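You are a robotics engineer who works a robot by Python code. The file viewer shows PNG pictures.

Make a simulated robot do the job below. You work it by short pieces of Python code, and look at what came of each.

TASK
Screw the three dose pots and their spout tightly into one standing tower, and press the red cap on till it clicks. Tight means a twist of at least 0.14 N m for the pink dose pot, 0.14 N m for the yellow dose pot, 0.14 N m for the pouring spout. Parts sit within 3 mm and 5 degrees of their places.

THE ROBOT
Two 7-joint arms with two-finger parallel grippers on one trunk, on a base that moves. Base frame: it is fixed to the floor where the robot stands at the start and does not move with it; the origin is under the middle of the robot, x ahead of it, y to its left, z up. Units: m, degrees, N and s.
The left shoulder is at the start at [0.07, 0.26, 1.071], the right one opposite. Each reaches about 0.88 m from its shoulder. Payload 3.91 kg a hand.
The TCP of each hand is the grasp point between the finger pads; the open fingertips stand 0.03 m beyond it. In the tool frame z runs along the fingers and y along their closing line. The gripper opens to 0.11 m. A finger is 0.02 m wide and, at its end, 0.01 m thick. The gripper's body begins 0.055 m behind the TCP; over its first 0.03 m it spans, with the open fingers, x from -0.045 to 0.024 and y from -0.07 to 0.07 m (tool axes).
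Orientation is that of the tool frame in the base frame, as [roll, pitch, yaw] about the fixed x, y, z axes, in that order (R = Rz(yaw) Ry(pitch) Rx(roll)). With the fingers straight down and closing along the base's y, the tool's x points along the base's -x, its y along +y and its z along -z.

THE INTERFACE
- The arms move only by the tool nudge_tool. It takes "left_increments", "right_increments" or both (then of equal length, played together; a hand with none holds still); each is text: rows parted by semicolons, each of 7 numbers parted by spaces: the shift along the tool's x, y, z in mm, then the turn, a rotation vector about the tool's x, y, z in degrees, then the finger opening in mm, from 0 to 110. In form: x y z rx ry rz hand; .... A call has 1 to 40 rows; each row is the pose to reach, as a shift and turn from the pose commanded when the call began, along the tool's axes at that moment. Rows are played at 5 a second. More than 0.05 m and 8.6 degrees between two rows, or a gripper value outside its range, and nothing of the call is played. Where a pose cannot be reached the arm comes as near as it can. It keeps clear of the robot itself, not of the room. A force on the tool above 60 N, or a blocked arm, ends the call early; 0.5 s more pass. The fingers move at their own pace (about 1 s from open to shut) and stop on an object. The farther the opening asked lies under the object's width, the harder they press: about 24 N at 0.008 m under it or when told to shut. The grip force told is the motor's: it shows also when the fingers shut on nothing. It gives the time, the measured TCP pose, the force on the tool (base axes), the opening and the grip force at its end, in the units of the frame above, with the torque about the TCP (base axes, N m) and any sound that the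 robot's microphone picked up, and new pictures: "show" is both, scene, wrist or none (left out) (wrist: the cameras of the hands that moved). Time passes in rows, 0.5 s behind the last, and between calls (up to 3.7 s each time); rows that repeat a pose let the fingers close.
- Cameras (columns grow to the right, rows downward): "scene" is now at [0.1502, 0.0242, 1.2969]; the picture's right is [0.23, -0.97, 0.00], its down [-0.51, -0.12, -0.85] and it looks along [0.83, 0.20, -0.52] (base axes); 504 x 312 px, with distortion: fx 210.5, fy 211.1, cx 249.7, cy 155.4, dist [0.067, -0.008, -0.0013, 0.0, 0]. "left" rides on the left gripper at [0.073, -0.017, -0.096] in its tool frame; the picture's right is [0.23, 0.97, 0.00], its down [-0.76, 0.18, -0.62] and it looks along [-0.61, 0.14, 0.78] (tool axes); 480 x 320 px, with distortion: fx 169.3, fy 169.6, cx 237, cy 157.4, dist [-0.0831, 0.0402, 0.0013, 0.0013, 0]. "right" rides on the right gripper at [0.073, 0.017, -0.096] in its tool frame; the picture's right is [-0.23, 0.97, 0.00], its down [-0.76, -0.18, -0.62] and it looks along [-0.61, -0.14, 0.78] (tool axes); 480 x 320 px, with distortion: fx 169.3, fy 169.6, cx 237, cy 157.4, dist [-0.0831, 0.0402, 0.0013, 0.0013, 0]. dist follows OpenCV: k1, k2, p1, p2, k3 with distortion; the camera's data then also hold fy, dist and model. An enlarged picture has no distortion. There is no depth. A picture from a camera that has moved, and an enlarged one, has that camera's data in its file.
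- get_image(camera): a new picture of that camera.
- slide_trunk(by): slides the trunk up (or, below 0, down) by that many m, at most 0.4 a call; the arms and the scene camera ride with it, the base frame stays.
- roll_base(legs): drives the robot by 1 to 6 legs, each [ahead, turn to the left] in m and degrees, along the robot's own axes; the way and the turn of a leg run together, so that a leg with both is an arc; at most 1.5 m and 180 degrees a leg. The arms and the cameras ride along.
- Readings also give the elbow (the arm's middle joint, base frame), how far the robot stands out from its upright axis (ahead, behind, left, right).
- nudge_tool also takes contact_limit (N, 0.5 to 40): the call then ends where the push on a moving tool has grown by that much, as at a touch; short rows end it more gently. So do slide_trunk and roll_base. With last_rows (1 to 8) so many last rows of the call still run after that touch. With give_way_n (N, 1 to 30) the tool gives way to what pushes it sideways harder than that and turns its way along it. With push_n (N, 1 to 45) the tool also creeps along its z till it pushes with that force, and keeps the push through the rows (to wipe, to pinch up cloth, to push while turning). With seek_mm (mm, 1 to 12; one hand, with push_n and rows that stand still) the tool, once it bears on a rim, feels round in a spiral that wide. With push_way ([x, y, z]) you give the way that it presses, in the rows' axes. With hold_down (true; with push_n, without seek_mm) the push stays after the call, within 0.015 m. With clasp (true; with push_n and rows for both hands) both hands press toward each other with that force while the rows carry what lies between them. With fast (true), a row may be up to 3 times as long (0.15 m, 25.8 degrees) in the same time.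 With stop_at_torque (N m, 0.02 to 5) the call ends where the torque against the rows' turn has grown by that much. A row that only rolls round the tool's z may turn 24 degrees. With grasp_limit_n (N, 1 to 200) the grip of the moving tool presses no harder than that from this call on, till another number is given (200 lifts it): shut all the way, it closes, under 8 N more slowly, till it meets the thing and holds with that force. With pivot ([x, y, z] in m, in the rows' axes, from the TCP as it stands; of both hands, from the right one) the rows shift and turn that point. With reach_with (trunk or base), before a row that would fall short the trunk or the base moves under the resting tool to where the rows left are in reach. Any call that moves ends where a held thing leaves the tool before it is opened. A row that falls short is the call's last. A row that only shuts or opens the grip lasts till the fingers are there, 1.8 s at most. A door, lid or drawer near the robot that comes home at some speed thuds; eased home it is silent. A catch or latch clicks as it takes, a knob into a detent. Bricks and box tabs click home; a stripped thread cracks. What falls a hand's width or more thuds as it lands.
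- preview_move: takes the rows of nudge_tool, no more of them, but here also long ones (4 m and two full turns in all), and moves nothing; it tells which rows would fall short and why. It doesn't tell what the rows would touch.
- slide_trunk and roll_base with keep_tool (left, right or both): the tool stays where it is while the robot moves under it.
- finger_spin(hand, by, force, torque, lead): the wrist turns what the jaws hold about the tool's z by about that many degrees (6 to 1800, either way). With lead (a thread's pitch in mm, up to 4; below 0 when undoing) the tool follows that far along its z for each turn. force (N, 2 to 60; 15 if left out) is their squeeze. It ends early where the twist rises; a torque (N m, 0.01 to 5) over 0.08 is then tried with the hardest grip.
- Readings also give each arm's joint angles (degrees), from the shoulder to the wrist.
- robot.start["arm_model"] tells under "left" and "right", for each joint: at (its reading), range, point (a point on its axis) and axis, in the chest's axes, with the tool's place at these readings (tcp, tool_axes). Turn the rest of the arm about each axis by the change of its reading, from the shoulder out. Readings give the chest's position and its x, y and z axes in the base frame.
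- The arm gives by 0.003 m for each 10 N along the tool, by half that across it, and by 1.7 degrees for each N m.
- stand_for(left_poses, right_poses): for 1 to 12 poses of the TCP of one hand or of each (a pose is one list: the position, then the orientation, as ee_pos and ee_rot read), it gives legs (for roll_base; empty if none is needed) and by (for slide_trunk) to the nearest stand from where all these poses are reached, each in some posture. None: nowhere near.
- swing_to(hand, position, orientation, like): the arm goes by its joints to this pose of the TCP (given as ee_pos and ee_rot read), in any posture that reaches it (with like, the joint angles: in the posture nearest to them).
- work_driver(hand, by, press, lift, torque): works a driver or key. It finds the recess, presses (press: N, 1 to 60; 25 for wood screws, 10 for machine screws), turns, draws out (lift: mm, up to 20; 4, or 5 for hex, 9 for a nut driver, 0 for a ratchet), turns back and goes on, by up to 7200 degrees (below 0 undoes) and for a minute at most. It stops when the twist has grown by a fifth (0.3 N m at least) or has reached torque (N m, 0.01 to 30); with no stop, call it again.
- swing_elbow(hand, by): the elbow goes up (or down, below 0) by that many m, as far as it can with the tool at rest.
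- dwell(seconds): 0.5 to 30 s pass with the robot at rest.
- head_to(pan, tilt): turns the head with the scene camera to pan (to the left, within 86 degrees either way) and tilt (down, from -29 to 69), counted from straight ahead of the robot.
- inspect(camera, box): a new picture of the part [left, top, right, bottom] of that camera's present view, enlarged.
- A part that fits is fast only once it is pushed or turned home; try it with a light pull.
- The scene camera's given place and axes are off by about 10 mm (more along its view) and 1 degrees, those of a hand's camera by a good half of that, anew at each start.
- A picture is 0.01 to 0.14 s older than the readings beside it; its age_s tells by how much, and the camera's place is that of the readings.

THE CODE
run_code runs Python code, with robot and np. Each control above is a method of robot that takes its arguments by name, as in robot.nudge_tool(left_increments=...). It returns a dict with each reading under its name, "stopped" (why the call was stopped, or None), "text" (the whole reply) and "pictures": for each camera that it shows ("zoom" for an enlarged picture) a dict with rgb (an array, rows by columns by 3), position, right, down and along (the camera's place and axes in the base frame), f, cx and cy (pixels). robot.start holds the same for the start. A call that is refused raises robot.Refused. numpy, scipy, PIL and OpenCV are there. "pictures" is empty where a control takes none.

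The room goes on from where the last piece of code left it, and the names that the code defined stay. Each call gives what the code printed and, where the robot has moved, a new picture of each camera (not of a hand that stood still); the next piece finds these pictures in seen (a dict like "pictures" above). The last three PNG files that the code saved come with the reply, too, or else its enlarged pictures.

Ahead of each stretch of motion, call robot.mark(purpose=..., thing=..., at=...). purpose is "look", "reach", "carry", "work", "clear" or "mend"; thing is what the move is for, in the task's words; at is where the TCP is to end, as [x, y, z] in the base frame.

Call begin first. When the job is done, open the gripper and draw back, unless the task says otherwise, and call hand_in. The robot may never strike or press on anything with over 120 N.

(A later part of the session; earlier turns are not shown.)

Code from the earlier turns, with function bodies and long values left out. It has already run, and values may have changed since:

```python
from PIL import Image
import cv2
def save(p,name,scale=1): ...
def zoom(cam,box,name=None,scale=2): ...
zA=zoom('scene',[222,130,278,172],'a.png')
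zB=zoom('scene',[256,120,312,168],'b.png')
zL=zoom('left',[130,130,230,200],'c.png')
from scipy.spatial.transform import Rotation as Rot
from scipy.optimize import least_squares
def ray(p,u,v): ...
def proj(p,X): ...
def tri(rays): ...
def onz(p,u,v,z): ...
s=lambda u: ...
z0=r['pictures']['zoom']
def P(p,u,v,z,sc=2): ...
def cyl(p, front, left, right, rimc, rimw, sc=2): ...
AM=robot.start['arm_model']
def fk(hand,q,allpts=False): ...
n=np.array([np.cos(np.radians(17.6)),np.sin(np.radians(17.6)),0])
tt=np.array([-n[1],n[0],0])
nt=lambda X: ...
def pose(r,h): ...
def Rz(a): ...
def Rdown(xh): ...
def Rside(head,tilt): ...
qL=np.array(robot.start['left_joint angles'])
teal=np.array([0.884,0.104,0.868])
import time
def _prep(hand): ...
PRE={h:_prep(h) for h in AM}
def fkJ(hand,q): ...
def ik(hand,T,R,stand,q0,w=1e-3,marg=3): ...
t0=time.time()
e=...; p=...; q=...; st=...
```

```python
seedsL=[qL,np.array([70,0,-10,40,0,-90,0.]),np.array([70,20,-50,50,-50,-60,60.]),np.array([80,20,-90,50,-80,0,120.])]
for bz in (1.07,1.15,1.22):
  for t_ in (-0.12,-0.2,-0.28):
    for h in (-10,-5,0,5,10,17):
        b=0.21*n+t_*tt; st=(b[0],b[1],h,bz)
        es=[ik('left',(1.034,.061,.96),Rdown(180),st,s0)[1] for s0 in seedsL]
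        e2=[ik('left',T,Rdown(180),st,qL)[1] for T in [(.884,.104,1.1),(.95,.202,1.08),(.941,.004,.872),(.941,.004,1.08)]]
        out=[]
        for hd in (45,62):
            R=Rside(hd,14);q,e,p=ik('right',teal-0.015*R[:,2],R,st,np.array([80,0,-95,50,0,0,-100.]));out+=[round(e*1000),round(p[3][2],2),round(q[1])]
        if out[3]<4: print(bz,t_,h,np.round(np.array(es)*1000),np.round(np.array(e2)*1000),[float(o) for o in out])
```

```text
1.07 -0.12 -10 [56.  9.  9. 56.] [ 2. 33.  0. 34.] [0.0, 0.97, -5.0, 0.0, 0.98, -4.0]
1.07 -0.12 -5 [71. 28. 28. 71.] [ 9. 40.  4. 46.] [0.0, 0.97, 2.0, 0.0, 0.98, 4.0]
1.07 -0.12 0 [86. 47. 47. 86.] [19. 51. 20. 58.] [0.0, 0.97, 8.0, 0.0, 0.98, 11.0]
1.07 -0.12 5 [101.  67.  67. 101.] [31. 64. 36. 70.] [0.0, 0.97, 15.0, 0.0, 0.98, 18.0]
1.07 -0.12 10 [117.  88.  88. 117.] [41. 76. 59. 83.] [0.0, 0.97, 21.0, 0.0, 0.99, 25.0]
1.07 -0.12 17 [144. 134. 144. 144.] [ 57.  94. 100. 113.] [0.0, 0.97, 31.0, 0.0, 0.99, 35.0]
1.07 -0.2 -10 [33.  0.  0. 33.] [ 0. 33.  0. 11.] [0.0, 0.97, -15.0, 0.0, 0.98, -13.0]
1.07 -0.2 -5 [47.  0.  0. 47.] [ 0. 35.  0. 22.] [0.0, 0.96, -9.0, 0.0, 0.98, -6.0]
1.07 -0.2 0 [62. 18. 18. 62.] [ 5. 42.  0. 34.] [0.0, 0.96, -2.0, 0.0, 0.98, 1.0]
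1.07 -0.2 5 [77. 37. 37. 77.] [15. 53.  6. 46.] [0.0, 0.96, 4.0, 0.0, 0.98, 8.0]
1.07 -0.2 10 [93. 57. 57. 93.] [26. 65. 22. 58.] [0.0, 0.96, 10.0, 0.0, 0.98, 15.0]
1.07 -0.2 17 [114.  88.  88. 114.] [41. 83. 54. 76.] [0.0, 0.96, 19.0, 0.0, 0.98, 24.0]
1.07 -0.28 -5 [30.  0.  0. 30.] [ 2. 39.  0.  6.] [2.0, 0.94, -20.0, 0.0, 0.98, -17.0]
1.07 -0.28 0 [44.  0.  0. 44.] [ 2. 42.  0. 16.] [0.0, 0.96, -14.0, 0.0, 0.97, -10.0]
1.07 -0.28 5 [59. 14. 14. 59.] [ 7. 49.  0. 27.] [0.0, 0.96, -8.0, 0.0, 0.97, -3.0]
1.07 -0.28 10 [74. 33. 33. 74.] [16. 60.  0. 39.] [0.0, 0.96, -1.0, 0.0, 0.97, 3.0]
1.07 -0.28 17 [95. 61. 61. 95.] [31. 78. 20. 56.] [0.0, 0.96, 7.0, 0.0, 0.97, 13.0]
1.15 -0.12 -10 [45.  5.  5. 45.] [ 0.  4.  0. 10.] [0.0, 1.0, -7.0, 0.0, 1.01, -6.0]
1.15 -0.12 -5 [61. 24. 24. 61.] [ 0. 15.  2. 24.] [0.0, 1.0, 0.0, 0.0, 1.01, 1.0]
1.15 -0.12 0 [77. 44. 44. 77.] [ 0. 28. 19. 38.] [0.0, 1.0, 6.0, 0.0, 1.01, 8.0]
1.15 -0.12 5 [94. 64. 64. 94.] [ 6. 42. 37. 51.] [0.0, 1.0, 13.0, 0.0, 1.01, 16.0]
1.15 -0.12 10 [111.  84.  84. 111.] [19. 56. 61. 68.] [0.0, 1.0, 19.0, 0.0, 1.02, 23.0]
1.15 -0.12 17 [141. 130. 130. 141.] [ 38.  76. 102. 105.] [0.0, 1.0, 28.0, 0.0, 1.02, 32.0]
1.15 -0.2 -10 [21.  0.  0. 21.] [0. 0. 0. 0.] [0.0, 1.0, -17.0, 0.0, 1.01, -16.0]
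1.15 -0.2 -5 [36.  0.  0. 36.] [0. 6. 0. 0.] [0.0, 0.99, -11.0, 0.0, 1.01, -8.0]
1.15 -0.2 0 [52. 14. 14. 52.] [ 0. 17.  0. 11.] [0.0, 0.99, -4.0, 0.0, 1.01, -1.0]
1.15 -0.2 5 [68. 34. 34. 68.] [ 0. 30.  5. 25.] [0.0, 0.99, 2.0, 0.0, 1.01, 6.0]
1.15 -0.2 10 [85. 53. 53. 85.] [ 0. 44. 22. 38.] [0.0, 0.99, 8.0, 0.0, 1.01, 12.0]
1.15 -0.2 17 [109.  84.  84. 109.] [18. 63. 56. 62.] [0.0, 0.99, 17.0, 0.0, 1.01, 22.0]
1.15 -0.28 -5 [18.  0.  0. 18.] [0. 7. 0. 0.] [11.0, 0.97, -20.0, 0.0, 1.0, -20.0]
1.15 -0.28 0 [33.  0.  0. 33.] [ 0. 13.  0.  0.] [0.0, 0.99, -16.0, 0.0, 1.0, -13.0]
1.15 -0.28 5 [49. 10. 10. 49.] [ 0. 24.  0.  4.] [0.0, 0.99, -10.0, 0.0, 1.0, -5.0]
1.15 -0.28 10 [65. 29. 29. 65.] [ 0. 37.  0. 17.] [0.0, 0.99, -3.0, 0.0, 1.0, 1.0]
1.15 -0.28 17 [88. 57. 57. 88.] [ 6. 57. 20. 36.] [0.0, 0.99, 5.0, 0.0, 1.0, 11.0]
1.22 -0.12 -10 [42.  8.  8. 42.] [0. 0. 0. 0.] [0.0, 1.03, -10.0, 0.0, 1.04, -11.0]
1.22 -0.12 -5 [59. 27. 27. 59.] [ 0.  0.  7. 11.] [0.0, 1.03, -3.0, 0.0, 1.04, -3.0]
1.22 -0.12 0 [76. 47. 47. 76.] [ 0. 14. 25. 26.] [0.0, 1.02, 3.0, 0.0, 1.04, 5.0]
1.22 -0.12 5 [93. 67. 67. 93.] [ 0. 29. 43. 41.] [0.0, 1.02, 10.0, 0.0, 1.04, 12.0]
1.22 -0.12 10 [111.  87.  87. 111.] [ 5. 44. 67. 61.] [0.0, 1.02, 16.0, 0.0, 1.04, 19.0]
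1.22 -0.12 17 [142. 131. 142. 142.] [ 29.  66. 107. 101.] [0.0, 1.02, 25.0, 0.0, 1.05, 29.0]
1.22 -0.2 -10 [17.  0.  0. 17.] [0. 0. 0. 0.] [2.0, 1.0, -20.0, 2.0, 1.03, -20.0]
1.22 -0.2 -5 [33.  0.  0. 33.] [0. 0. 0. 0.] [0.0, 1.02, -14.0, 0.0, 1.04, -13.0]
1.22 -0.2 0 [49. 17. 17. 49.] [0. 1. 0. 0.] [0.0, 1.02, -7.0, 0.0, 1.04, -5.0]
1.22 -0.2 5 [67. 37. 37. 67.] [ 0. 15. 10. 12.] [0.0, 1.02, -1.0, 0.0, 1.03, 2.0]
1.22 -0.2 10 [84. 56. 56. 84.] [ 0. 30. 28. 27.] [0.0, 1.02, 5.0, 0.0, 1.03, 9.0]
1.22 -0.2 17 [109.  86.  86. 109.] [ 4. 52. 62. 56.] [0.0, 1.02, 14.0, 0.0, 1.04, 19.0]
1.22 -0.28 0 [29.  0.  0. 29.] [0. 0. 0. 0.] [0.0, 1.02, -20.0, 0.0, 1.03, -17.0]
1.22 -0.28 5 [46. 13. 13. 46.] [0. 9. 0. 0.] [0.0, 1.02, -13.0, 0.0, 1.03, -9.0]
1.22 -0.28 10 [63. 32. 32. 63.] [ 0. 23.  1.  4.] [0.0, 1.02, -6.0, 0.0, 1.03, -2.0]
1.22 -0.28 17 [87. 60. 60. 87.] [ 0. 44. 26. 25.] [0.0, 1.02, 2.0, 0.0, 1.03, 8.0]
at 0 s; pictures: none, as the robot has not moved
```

```python
for bz in (1.17,1.2):
  for nn,t_ in ((0.19,-0.18),(0.19,-0.22),(0.19,-0.26)):
    for h in (-28,-24,-20,-9,-6,-3,0):
        b=nn*n+t_*tt; st=(b[0],b[1],h,bz)
        es=[ik('left',(1.034,.061,z_),Rdown(180),st,qL)[1] for z_ in (.91,.96,1.0)]
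        e2=[ik('left',T,Rdown(180),st,qL)[1] for T in [(.884,.104,1.1),(.95,.202,1.06),(.941,.004,.872),(.941,.004,1.05)]]
        out=[]
        for hd in (45,60):
            R=Rside(hd,14);q,e,p=ik('right',teal-0.015*R[:,2],R,st,np.array([80,0,-95,50,0,0,-100.]));out+=[round(e*1000),round(q[3]),round(q[1])]
        print(bz,t_,h,np.round(np.array(es)*1000),np.round(np.array(e2)*1000),[float(o) for o in out])
def drive(legs,p=(0.0021,0.0001,0.1)):
    x,y,h=p;h=np.radians(h)
    for a,d in legs:
        d=np.radians(d)
        c=a*(np.sinc(d/2/np.pi)); x+=c*np.cos(h+d/2);y+=c*np.sin(h+d/2);h+=d
    return np.array([x,y,np.degrees(h)])
b=0.195*n-0.22*tt
sol=least_squares(lambda v:(drive([[0.06,v[0]],[v[1],-25-v[0]]])[:2]-b[:2]),[-35,0.24]).x
print(b,sol)
```

```text
1.17 -0.18 -28 [0. 0. 0.] [ 6. 24.  0.  0.] [105.0, 64.0, -20.0, 107.0, 59.0, -20.0]
1.17 -0.18 -24 [0. 0. 3.] [0. 3. 0. 0.] [80.0, 61.0, -20.0, 81.0, 56.0, -20.0]
1.17 -0.18 -20 [ 5.  9. 14.] [0. 0. 0. 0.] [54.0, 57.0, -20.0, 55.0, 51.0, -20.0]
1.17 -0.18 -9 [39. 41. 45.] [0. 0. 0. 0.] [0.0, 53.0, -17.0, 0.0, 46.0, -16.0]
1.17 -0.18 -6 [49. 51. 54.] [0. 7. 0. 2.] [0.0, 58.0, -13.0, 0.0, 52.0, -11.0]
1.17 -0.18 -3 [59. 60. 63.] [ 0. 15.  0. 10.] [0.0, 63.0, -8.0, 0.0, 57.0, -7.0]
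1.17 -0.18 0 [69. 70. 73.] [ 0. 23.  9. 19.] [0.0, 67.0, -4.0, 0.0, 62.0, -2.0]
1.17 -0.22 -28 [0. 0. 0.] [34. 44.  0.  0.] [128.0, 67.0, -20.0, 128.0, 63.0, -20.0]
1.17 -0.22 -24 [0. 0. 0.] [ 2. 18.  0.  0.] [104.0, 64.0, -20.0, 103.0, 60.0, -20.0]
1.17 -0.22 -20 [0. 0. 4.] [0. 1. 0. 0.] [79.0, 61.0, -20.0, 77.0, 56.0, -20.0]
1.17 -0.22 -9 [28. 31. 35.] [0. 0. 0. 0.] [10.0, 52.0, -20.0, 6.0, 44.0, -20.0]
1.17 -0.22 -6 [38. 40. 44.] [0. 4. 0. 0.] [0.0, 52.0, -18.0, 0.0, 47.0, -17.0]
1.17 -0.22 -3 [48. 49. 53.] [ 0. 11.  0.  0.] [0.0, 57.0, -14.0, 0.0, 53.0, -12.0]
1.17 -0.22 0 [58. 59. 62.] [ 0. 18.  0.  7.] [0.0, 62.0, -10.0, 0.0, 58.0, -7.0]
1.17 -0.26 -28 [0. 0. 0.] [64. 63.  0.  0.] [153.0, 70.0, -20.0, 151.0, 66.0, -20.0]
1.17 -0.26 -24 [0. 0. 0.] [28. 34.  0.  0.] [129.0, 67.0, -20.0, 126.0, 63.0, -20.0]
1.17 -0.26 -20 [0. 0. 0.] [ 0. 12.  0.  0.] [105.0, 64.0, -20.0, 101.0, 60.0, -20.0]
1.17 -0.26 -9 [19. 22. 26.] [0. 0. 0. 0.] [37.0, 56.0, -20.0, 30.0, 49.0, -20.0]
1.17 -0.26 -6 [28. 31. 35.] [0. 3. 0. 0.] [18.0, 53.0, -20.0, 11.0, 46.0, -20.0]
1.17 -0.26 -3 [38. 40. 44.] [0. 9. 0. 0.] [0.0, 50.0, -20.0, 0.0, 46.0, -18.0]
1.17 -0.26 0 [48. 49. 53.] [ 0. 16.  0.  0.] [0.0, 55.0, -16.0, 0.0, 52.0, -13.0]
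1.2 -0.18 -28 [0. 0. 0.] [0. 7. 0. 0.] [109.0, 61.0, -20.0, 112.0, 57.0, -20.0]
1.2 -0.18 -24 [0. 0. 0.] [0. 0. 0. 0.] [85.0, 58.0, -20.0, 87.0, 53.0, -20.0]
1.2 -0.18 -20 [ 5.  6. 10.] [0. 0. 0. 0.] [60.0, 55.0, -20.0, 62.0, 49.0, -20.0]
1.2 -0.18 -9 [39. 40. 42.] [0. 0. 0. 0.] [0.0, 47.0, -19.0, 0.0, 38.0, -19.0]
1.2 -0.18 -6 [49. 49. 51.] [0. 1. 0. 0.] [0.0, 52.0, -14.0, 0.0, 45.0, -13.0]
1.2 -0.18 -3 [60. 59. 61.] [0. 9. 0. 6.] [0.0, 57.0, -10.0, 0.0, 51.0, -8.0]
1.2 -0.18 0 [70. 69. 71.] [ 0. 17. 11. 15.] [0.0, 62.0, -6.0, 0.0, 57.0, -4.0]
1.2 -0.22 -28 [0. 0. 0.] [19. 25.  0.  0.] [131.0, 65.0, -20.0, 132.0, 61.0, -20.0]
1.2 -0.22 -24 [0. 0. 0.] [0. 0. 0. 0.] [108.0, 62.0, -20.0, 108.0, 58.0, -20.0]
1.2 -0.22 -20 [0. 0. 0.] [0. 0. 0. 0.] [84.0, 59.0, -20.0, 83.0, 54.0, -20.0]
1.2 -0.22 -9 [28. 29. 31.] [0. 0. 0. 0.] [17.0, 49.0, -20.0, 14.0, 41.0, -20.0]
1.2 -0.22 -6 [38. 38. 41.] [0. 0. 0. 0.] [0.0, 46.0, -20.0, 0.0, 39.0, -19.0]
1.2 -0.22 -3 [48. 48. 50.] [0. 4. 0. 0.] [0.0, 51.0, -16.0, 0.0, 46.0, -14.0]
1.2 -0.22 0 [58. 58. 60.] [ 0. 13.  0.  2.] [0.0, 56.0, -11.0, 0.0, 52.0, -9.0]
1.2 -0.26 -28 [0. 0. 0.] [50. 44.  0.  0.] [155.0, 67.0, -20.0, 154.0, 64.0, -20.0]
1.2 -0.26 -24 [0. 0. 0.] [13. 16.  0.  0.] [133.0, 65.0, -20.0, 130.0, 61.0, -20.0]
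1.2 -0.26 -20 [0. 0. 0.] [0. 0. 0. 0.] [109.0, 62.0, -20.0, 106.0, 58.0, -20.0]
1.2 -0.26 -9 [19. 20. 23.] [0. 0. 0. 0.] [43.0, 53.0, -20.0, 37.0, 47.0, -20.0]
1.2 -0.26 -6 [28. 29. 32.] [0. 0. 0. 0.] [25.0, 51.0, -20.0, 19.0, 43.0, -20.0]
1.2 -0.26 -3 [38. 38. 41.] [0. 2. 0. 0.] [8.0, 48.0, -20.0, 1.0, 39.0, -20.0]
1.2 -0.26 0 [48. 48. 50.] [ 0. 10.  0.  0.] [0.0, 49.0, -18.0, 0.0, 46.0, -15.0]
[ 0.2524 -0.1507  0.    ] [-42.3295   0.2356]
at 0 s; pictures: none, as the robot has not moved
```

```python
V0={'A':zA,'B':zB,'L':zL,'all':z0,'Ljar':zoom('left',[95,80,185,155]),'Sjar':zoom('scene',[222,150,290,202])}
b=0.195*n-0.21*tt
sol=least_squares(lambda v:(drive([[0.06,v[0]],[v[1],-24-v[0]]])[:2]-b[:2]),[-35,0.24]).x
legs=[[0.06,round(sol[0],1)],[round(sol[1],3),round(-24-sol[0],1)]];print(legs,drive(legs))
robot.mark(purpose="reach",thing="pink dose pot",at=[1.034,0.061,0.91])
r=robot.slide_trunk(by=0.14);print(r['stopped'])
r=robot.roll_base(legs=legs);print(r['stopped'],r['robot x, y, heading'])
r=robot.head_to(pan=46,tilt=42);print(r['text'])
last=r
```

```text
[[0.06, np.float64(-40.6)], [np.float64(0.228), np.float64(16.6)]] [  0.2495  -0.1413 -23.9   ]
None
stopped in leg 2: the robot was blocked (the scanner: something stands in an arm's way); the commanded pose is now the measured one [0.2305, -0.1333, -24.7]
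t: 11.9
left_ee_pos: [0.8595, -0.0921, 1.2529]
left_ee_rot: [180.0, 0.0, 155.3]
left_wrist_force: [-0.4, -0.3, 0.6]
left_ft_torque: [0.0, -0.01, -0.01]
left_gripper_width: 0.11
left_grasp_force: 0.1
left_joint angles: [141.7, 19.4, -136.2, 75.1, -83.7, 51.6, 128.1]
left_elbow: [0.6631, 0.0679, 1.482]
right_ee_pos: [0.4802, -0.323, 1.3391]
right_ee_rot: [180.0, 0.0, 155.2]
right_wrist_force: [-0.4, -0.1, -0.4]
right_ft_torque: [0.0, 0.0, 0.02]
right_gripper_width: 0.1102
right_grasp_force: 0.0
right_joint angles: [153.4, 12.4, -88.8, 106.0, -83.9, 63.6, -171.9]
right_elbow: [0.3115, -0.5156, 1.5459]
the left wrist leant on something, up to 5 N
trunk travel left (down, up): [-0.72, 0.22]
robot x, y, heading: [0.2305, -0.1333, -24.7]
stands out: [0.61, 0.284, 0.448, 0.365]
chest position: [0.2279, -0.1337, 1.2093]
chest axes: [[0.9078, -0.4195, 0.0002], [0.4195, 0.9078, 0.0007], [-0.0005, -0.0005, 1.0]]
head pan, tilt: [45.9, 42.0]
stops so far: 1
at 12 s; pictures: scene, right, left, 010_zoom.png, 011_zoom.png
```

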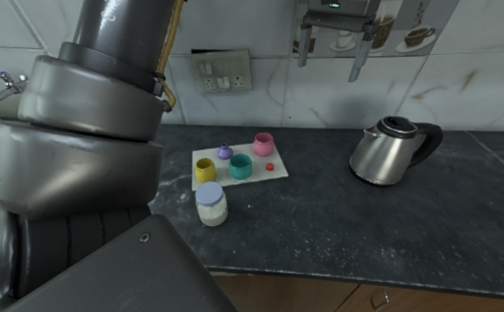

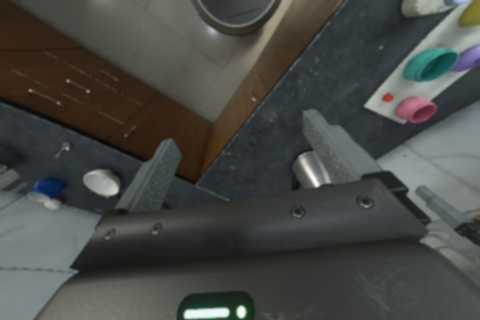

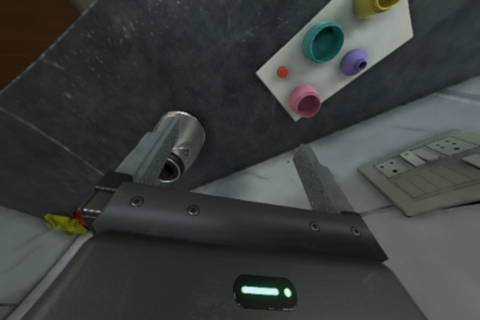

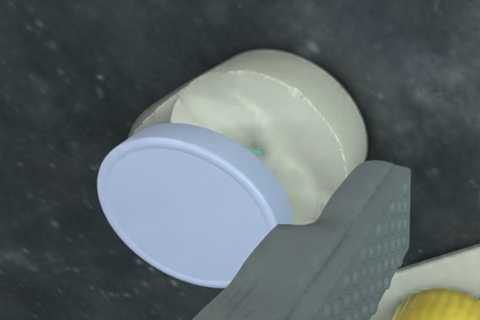

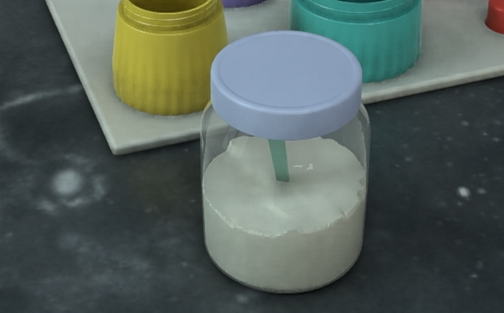

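```python
V1={'S':zoom('scene',[186,125,294,195]),'L':zoom('left',[250,0,420,125]),'R':zoom('right',[360,20,480,130]),
    'S1':zoom('scene',[188,138,256,190]),'S2':zoom('scene',[224,128,292,184]),'L1':zoom('left',[255,55,335,125]),'L2':zoom('left',[295,15,380,80])}
V1r=last
robot.mark(purpose="look",thing="what the left wrist touched",at=list(last['left_ee_pos']))
r=robot.head_to(pan=30,tilt=5);U=r['pictures']['scene'];save(U,'a.png',3);last=r
```

```text
at 13 s; pictures: scene, a.png
```

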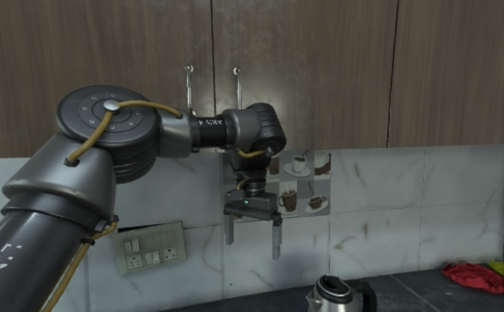

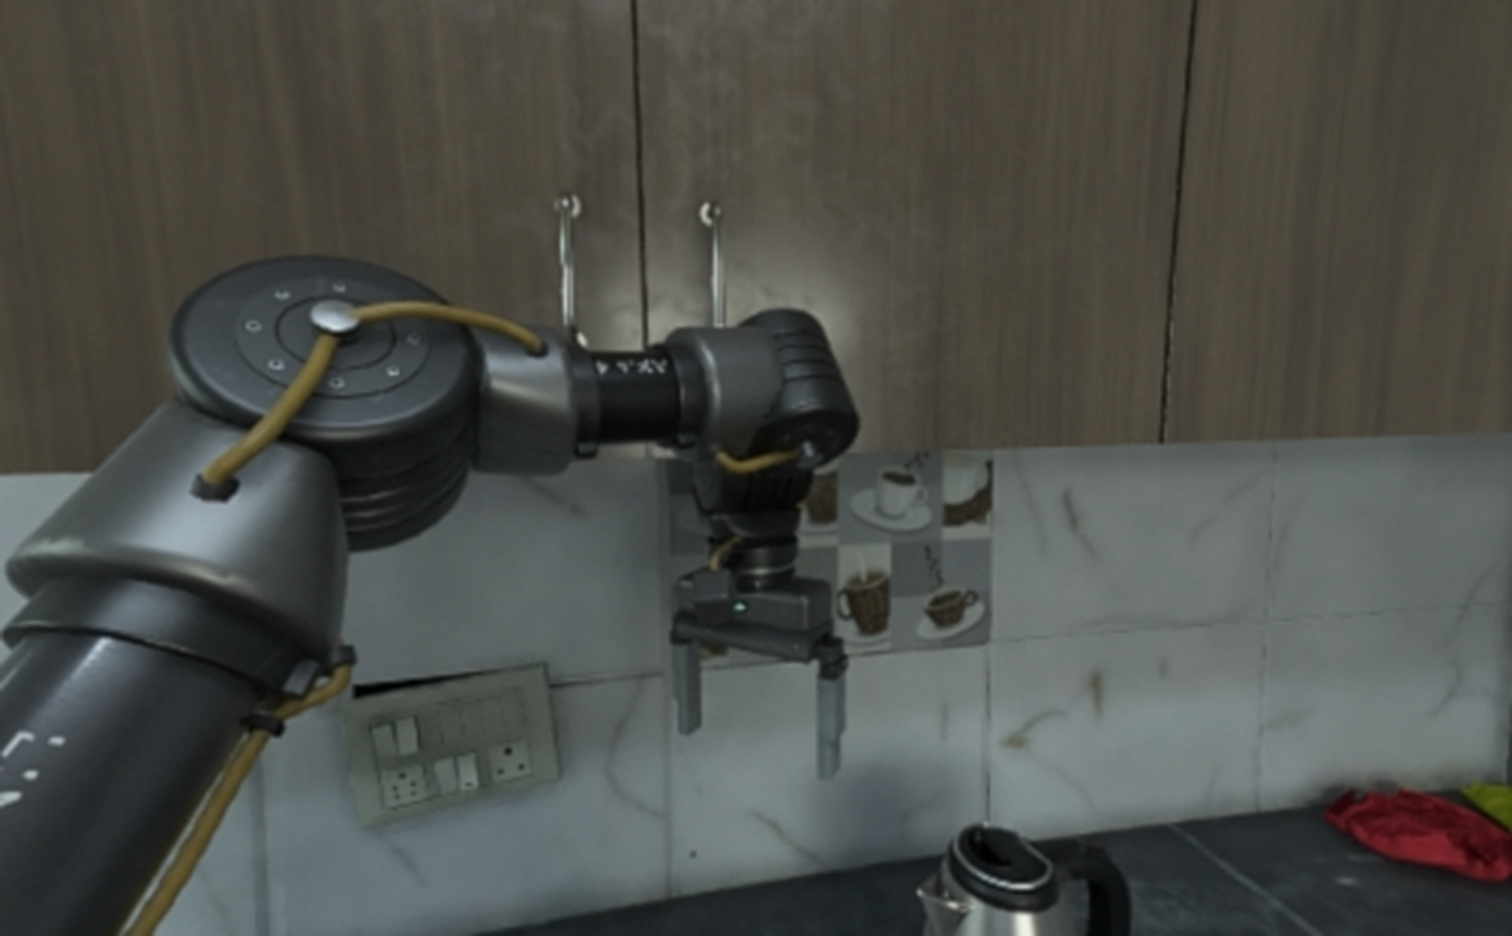

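```python
def onn(p,u,v,nn,sc=1):
    o,d=ray(p,(u+.5)/sc-.5,(v+.5)/sc-.5); return o+d*(nn-o@n)/(d@n)
for nn in (0.84,0.87,0.9):
    print(nn,[ (round(X[2],3),round(X@tt,3)) for X in [onn(U,u,v,nn,3) for u,v in [(5,473),(620,459),(900,451),(1500,434),(710,213),(578,340),(720,325)]]])
def armpts(r,h):
    q=np.array(r[h+'_joint angles']);C=np.array(r['chest axes']).T
    T,R,p,_=fkJ(h,q);return p@C.T+r['chest position'],C@T+r['chest position']
p,T=armpts(last,'left');print(p,p@n,p@tt,T)
zw=zoom('scene',[205,85,315,200],'a.png',3)
im=np.array(Image.open('a.png').convert('RGB')).copy()
for X in p[4:]:
    u,v=(proj(zw,X)[0]+.5)*3-.5; d=(X-zw['position'])@zw['along']
    cv2.circle(im,(int(u),int(v)),4,(255,0,0),-1);cv2.circle(im,(int(u),int(v)),int(0.05*zw['f']*3/d),(255,0,0),1)
Image.fromarray(im).save('a.png')
save(V1['S'],'b.png',3);save(V1['L'],'c.png',3)
```

```text
0.84 [(np.float64(1.443), np.float64(0.12)), (np.float64(1.447), np.float64(-0.26)), (np.float64(1.45), np.float64(-0.504)), (np.float64(1.456), np.float64(-1.17)), (np.float64(1.642), np.float64(-0.335)), (np.float64(1.54), np.float64(-0.23)), (np.float64(1.555), np.float64(-0.342))]
0.87 [(np.float64(1.441), np.float64(0.141)), (np.float64(1.444), np.float64(-0.26)), (np.float64(1.448), np.float64(-0.519)), (np.float64(1.454), np.float64(-1.223)), (np.float64(1.651), np.float64(-0.339)), (np.float64(1.543), np.float64(-0.228)), (np.float64(1.559), np.float64(-0.347))]
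0.9 [(np.float64(1.438), np.float64(0.162)), (np.float64(1.442), np.float64(-0.261)), (np.float64(1.445), np.float64(-0.533)), (np.float64(1.452), np.float64(-1.276)), (np.float64(1.66), np.float64(-0.344)), (np.float64(1.546), np.float64(-0.227)), (np.float64(1.563), np.float64(-0.353))]
[[ 0.37    0.0074  1.2095]
 [ 0.4004  0.0731  1.2096]
 [ 0.4764  0.0795  1.2937]
 [ 0.6652  0.0666  1.4816]
 [ 0.8053 -0.1208  1.4901]
 [ 0.8593 -0.0931  1.4421]
 [ 0.8594 -0.0931  1.3871]] [0.3549 0.4037 0.4781 0.6542 0.731  0.791  0.791 ] [-0.1048 -0.0513 -0.0683 -0.1376 -0.3587 -0.3486 -0.3486] [ 0.8596 -0.0931  1.2521]
at 13 s; pictures: a.png, b.png, c.png
```

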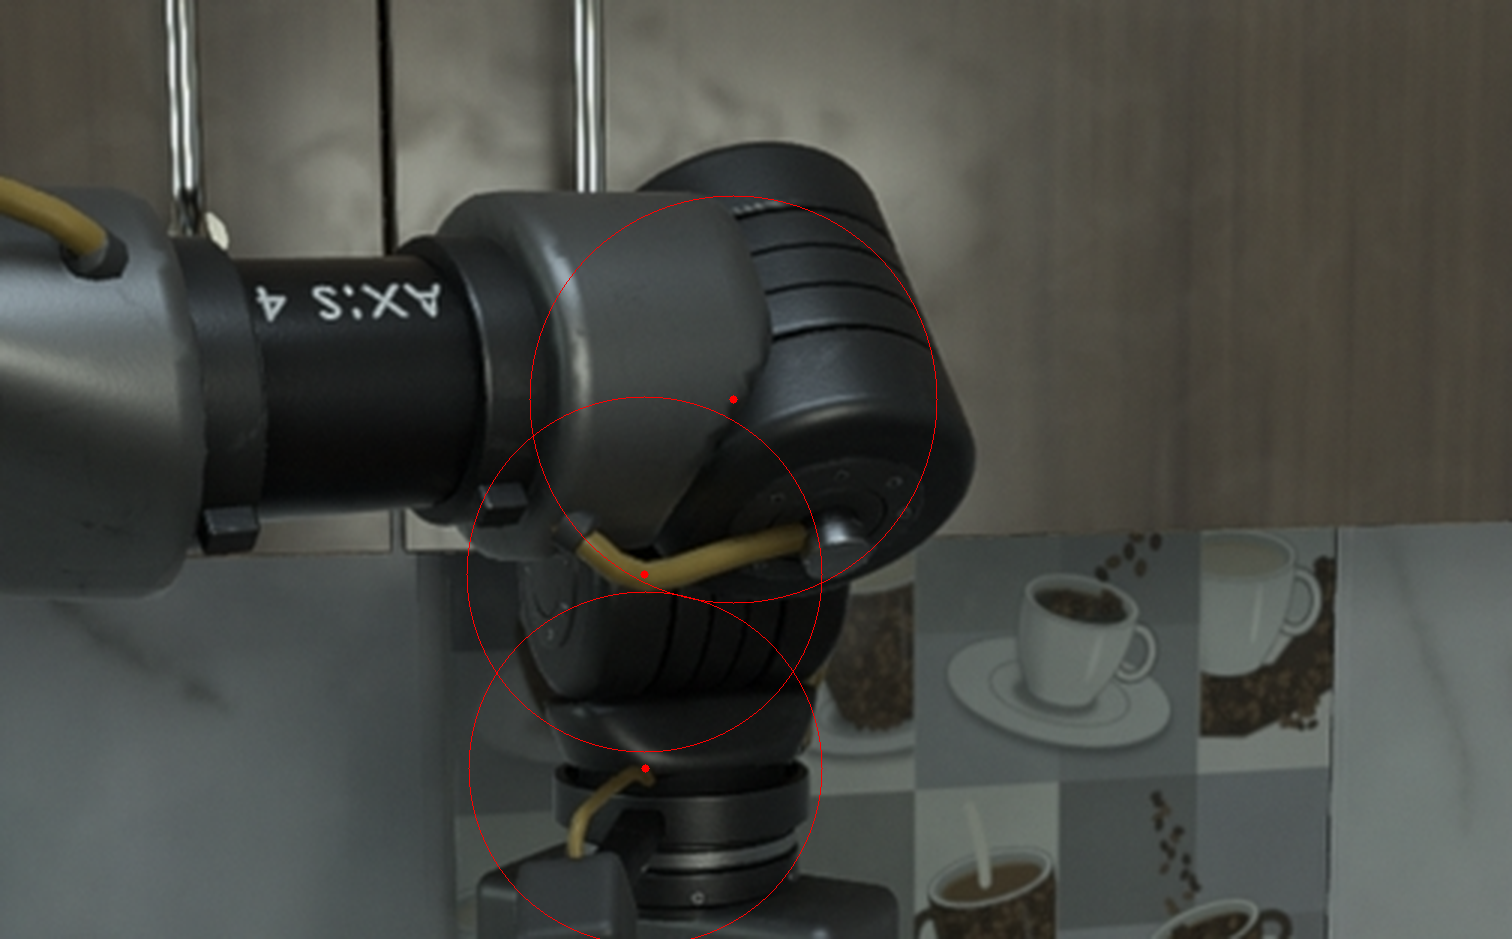

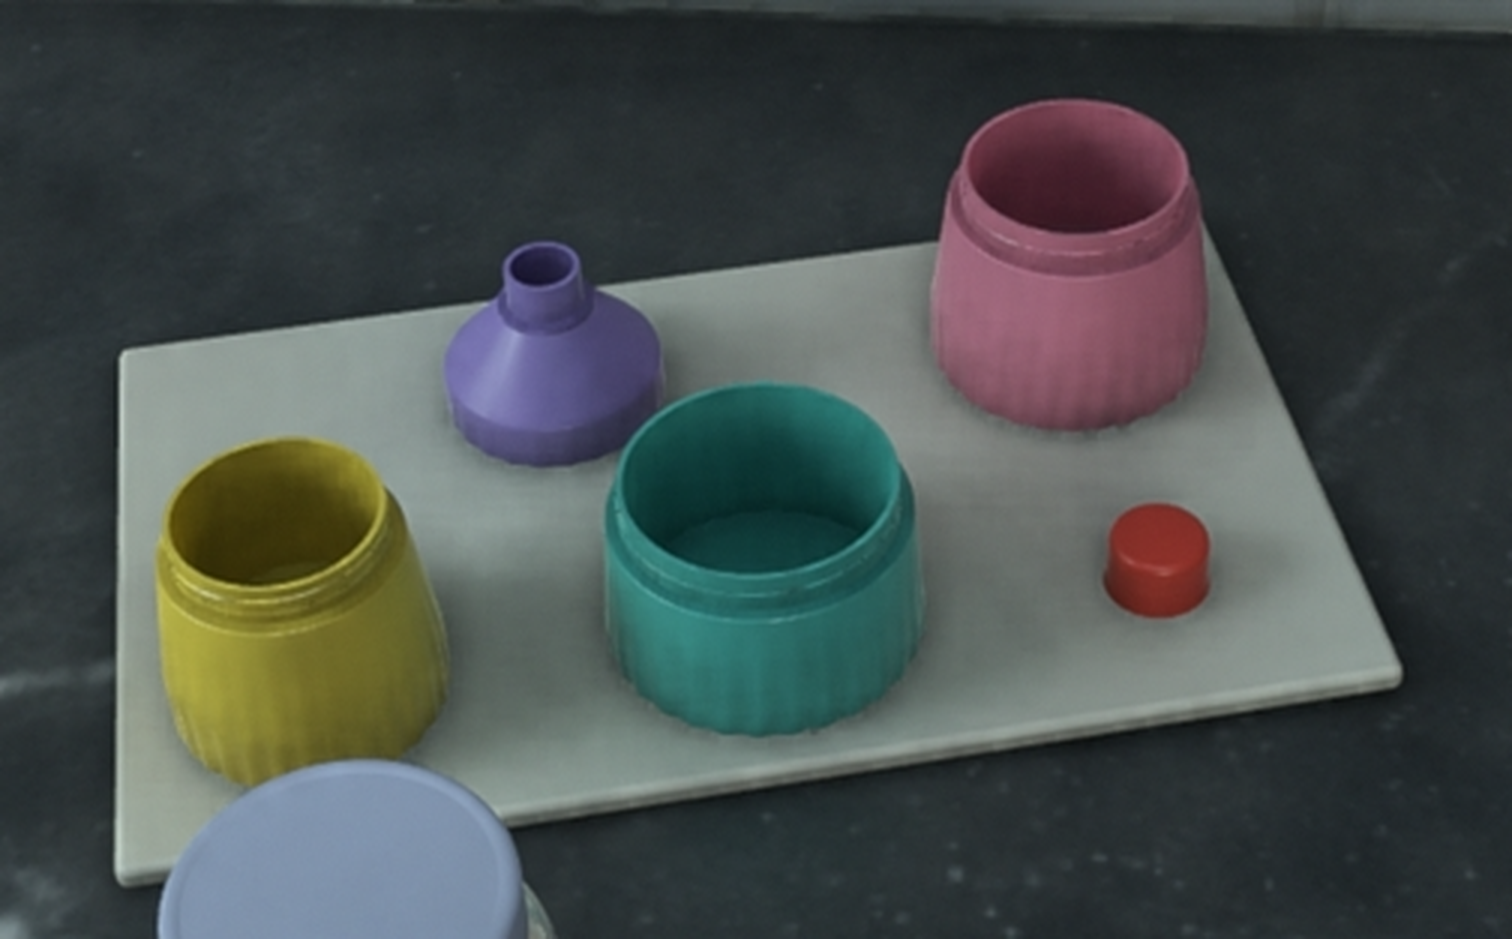

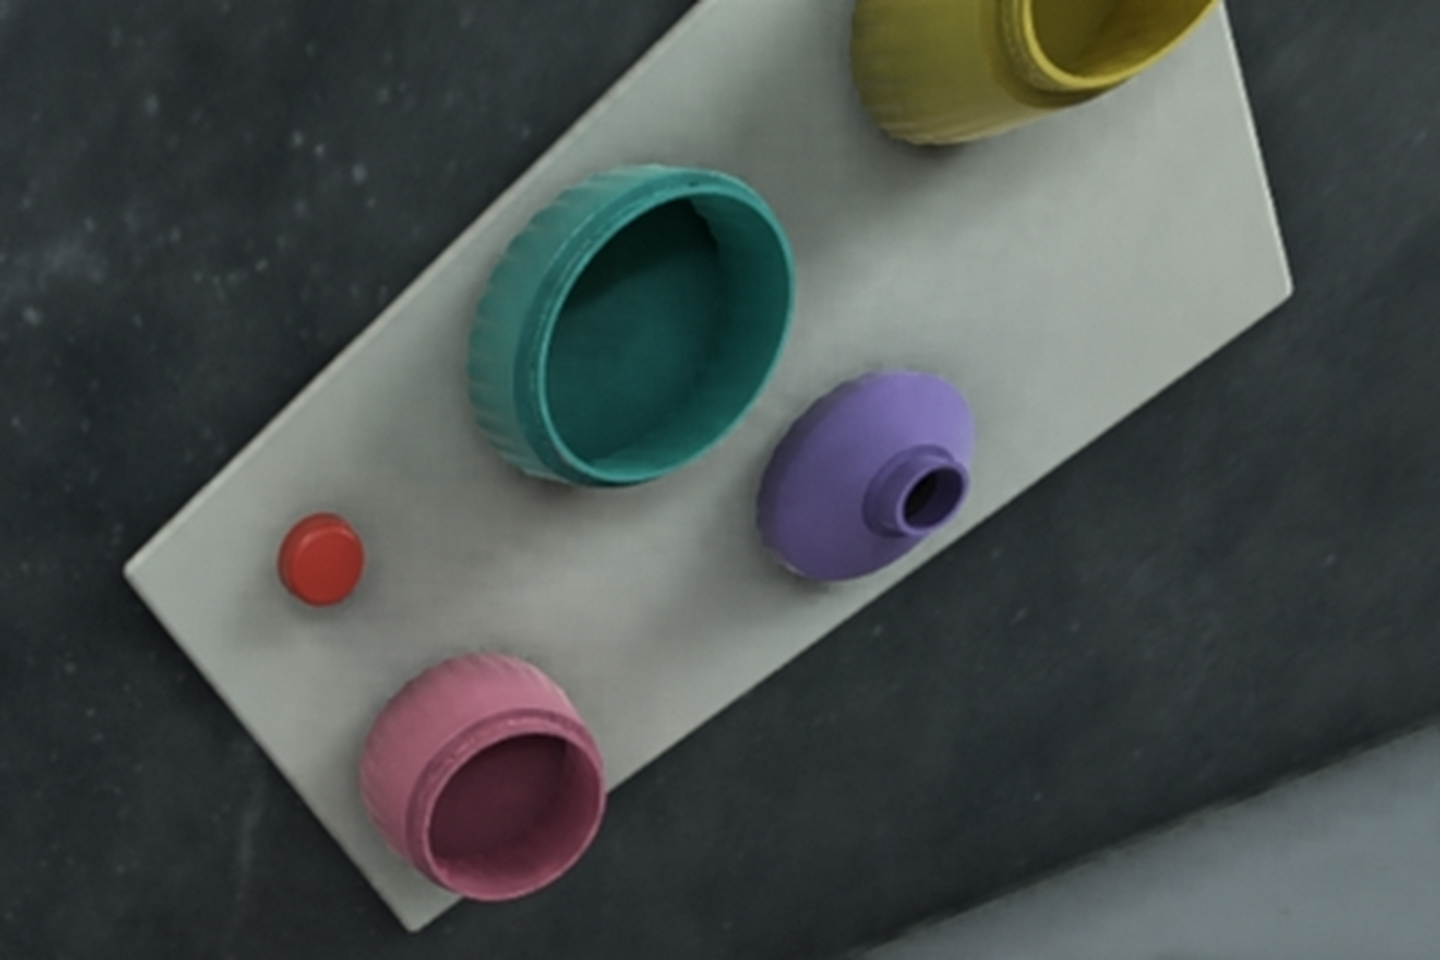

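```python
save(V1['R'],'a.png',3)
FL1=zoom('left',[135,100,205,160],'b.png',2);FL2=zoom('left',[275,130,345,190],'c.png',2);FLr=last
def corners(r,h,w=None):
    T,R=pose(r,h);w=r[h+'_gripper_width'] if w is None else w
    return [T+R@np.array([x,y*w/2,0.03]) for y in(-1,1) for x in (0.01,-0.01)]
print((proj(FL1,np.array(corners(last,'left')[:2]))+.5)*2-.5,(proj(FL2,np.array(corners(last,'left')[2:]))+.5)*2-.5,FL1['f'],FL2['f'])
```

```text
[[496.8667 105.8012]
 [500.6777 337.3447]] [[382.806   72.8678]
 [279.6899 260.6657]] 872.5 879.7
at 13 s; pictures: a.png, b.png, c.png
```

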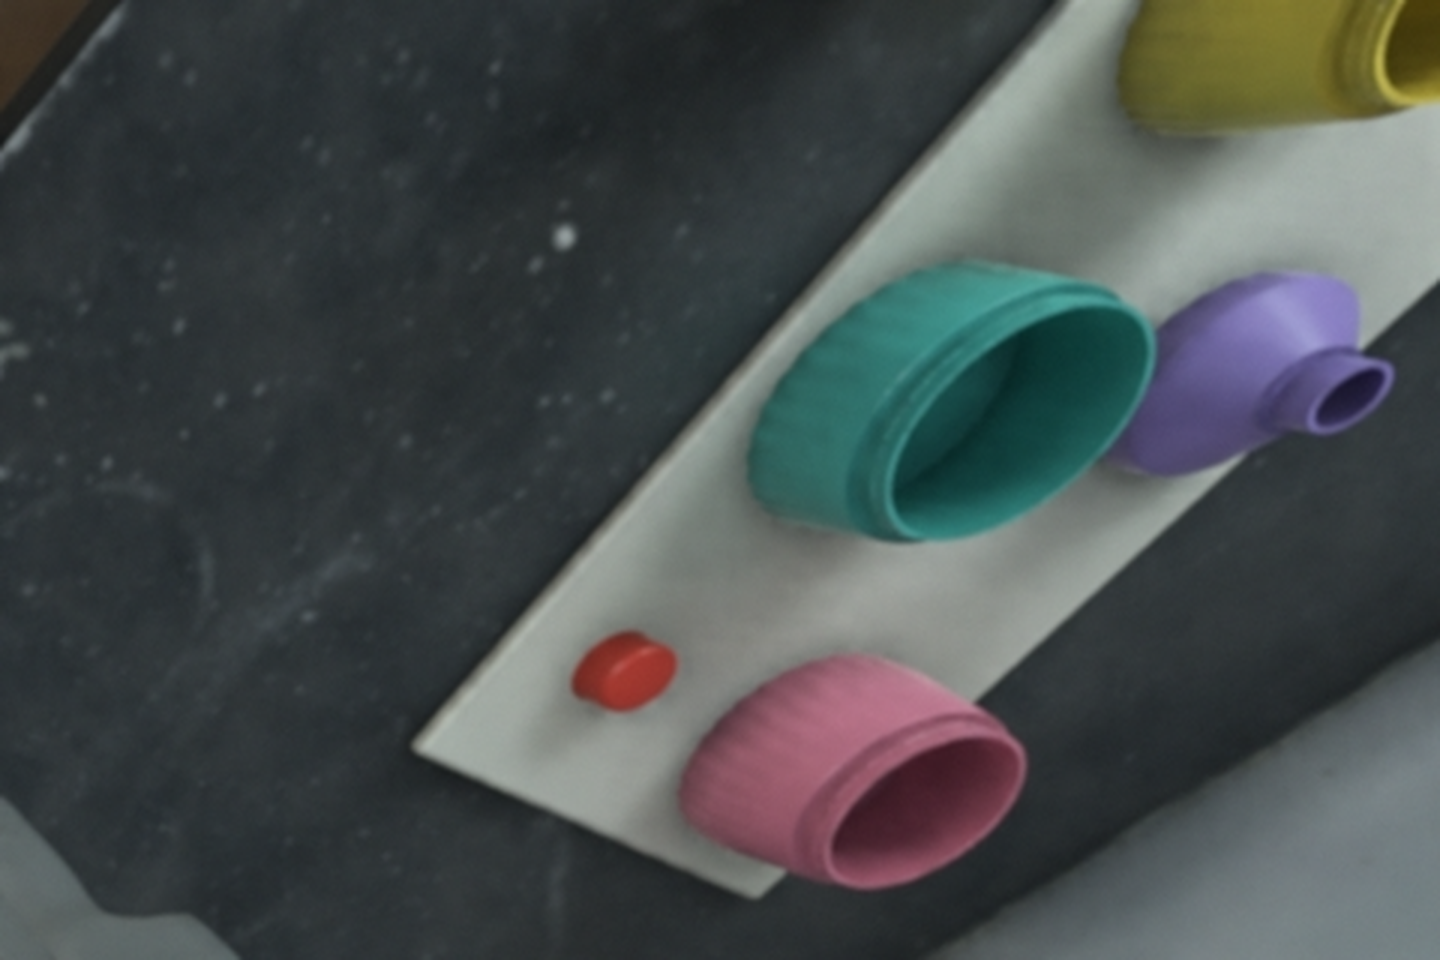

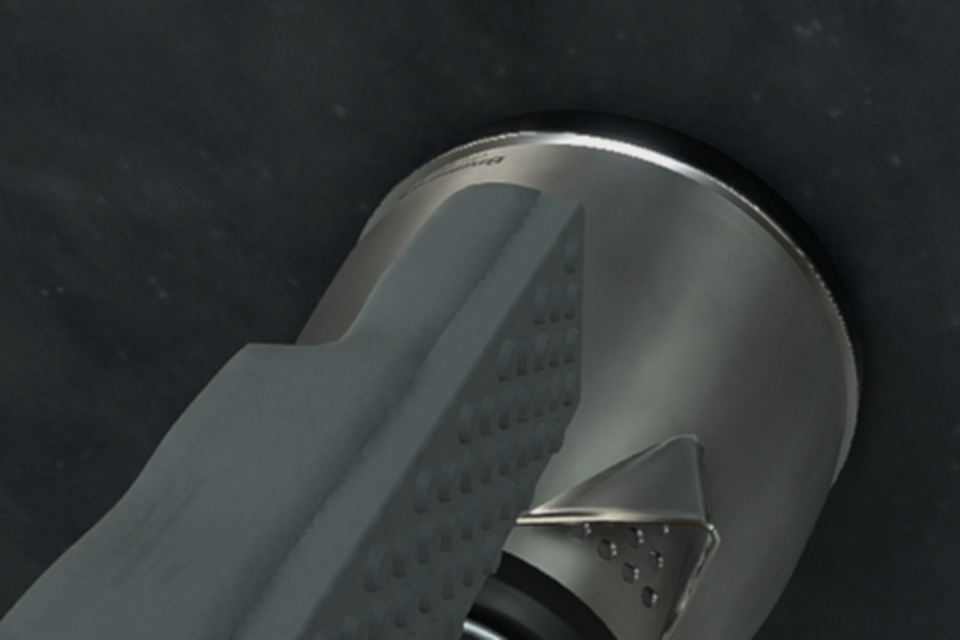

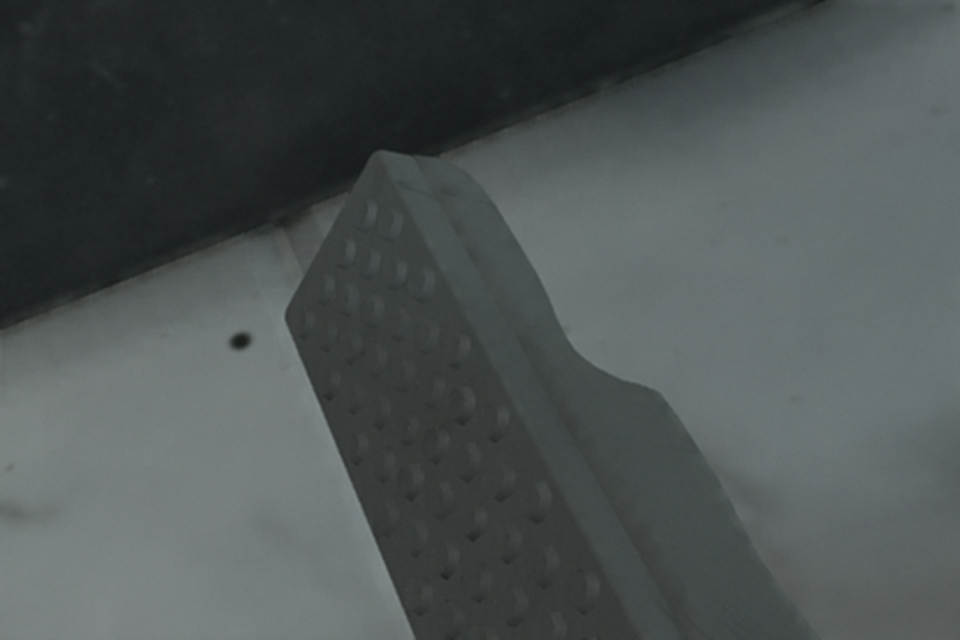

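```python
FR1=zoom('right',[135,125,205,185],'a.png',2);FR2=zoom('right',[275,95,345,155],'b.png',2)
SF=zoom('scene',[215,195,295,265],'c.png',3)
print((proj(FR1,np.array(corners(last,'right')[:2]))+.5)*2-.5,(proj(FR2,np.array(corners(last,'right')[2:]))+.5)*2-.5,(proj(SF,np.array(corners(last,'left')))+.5)*3-.5)
```

```text
[[509.4335 124.3237]
 [613.279  312.2739]] [[398.4868 152.0423]
 [395.2767 383.9369]] [[895.1885 831.8784]
 [947.0024 773.8974]
 [345.4874 662.1798]
 [409.6632 615.4943]]
at 13 s; pictures: a.png, b.png, c.png
```

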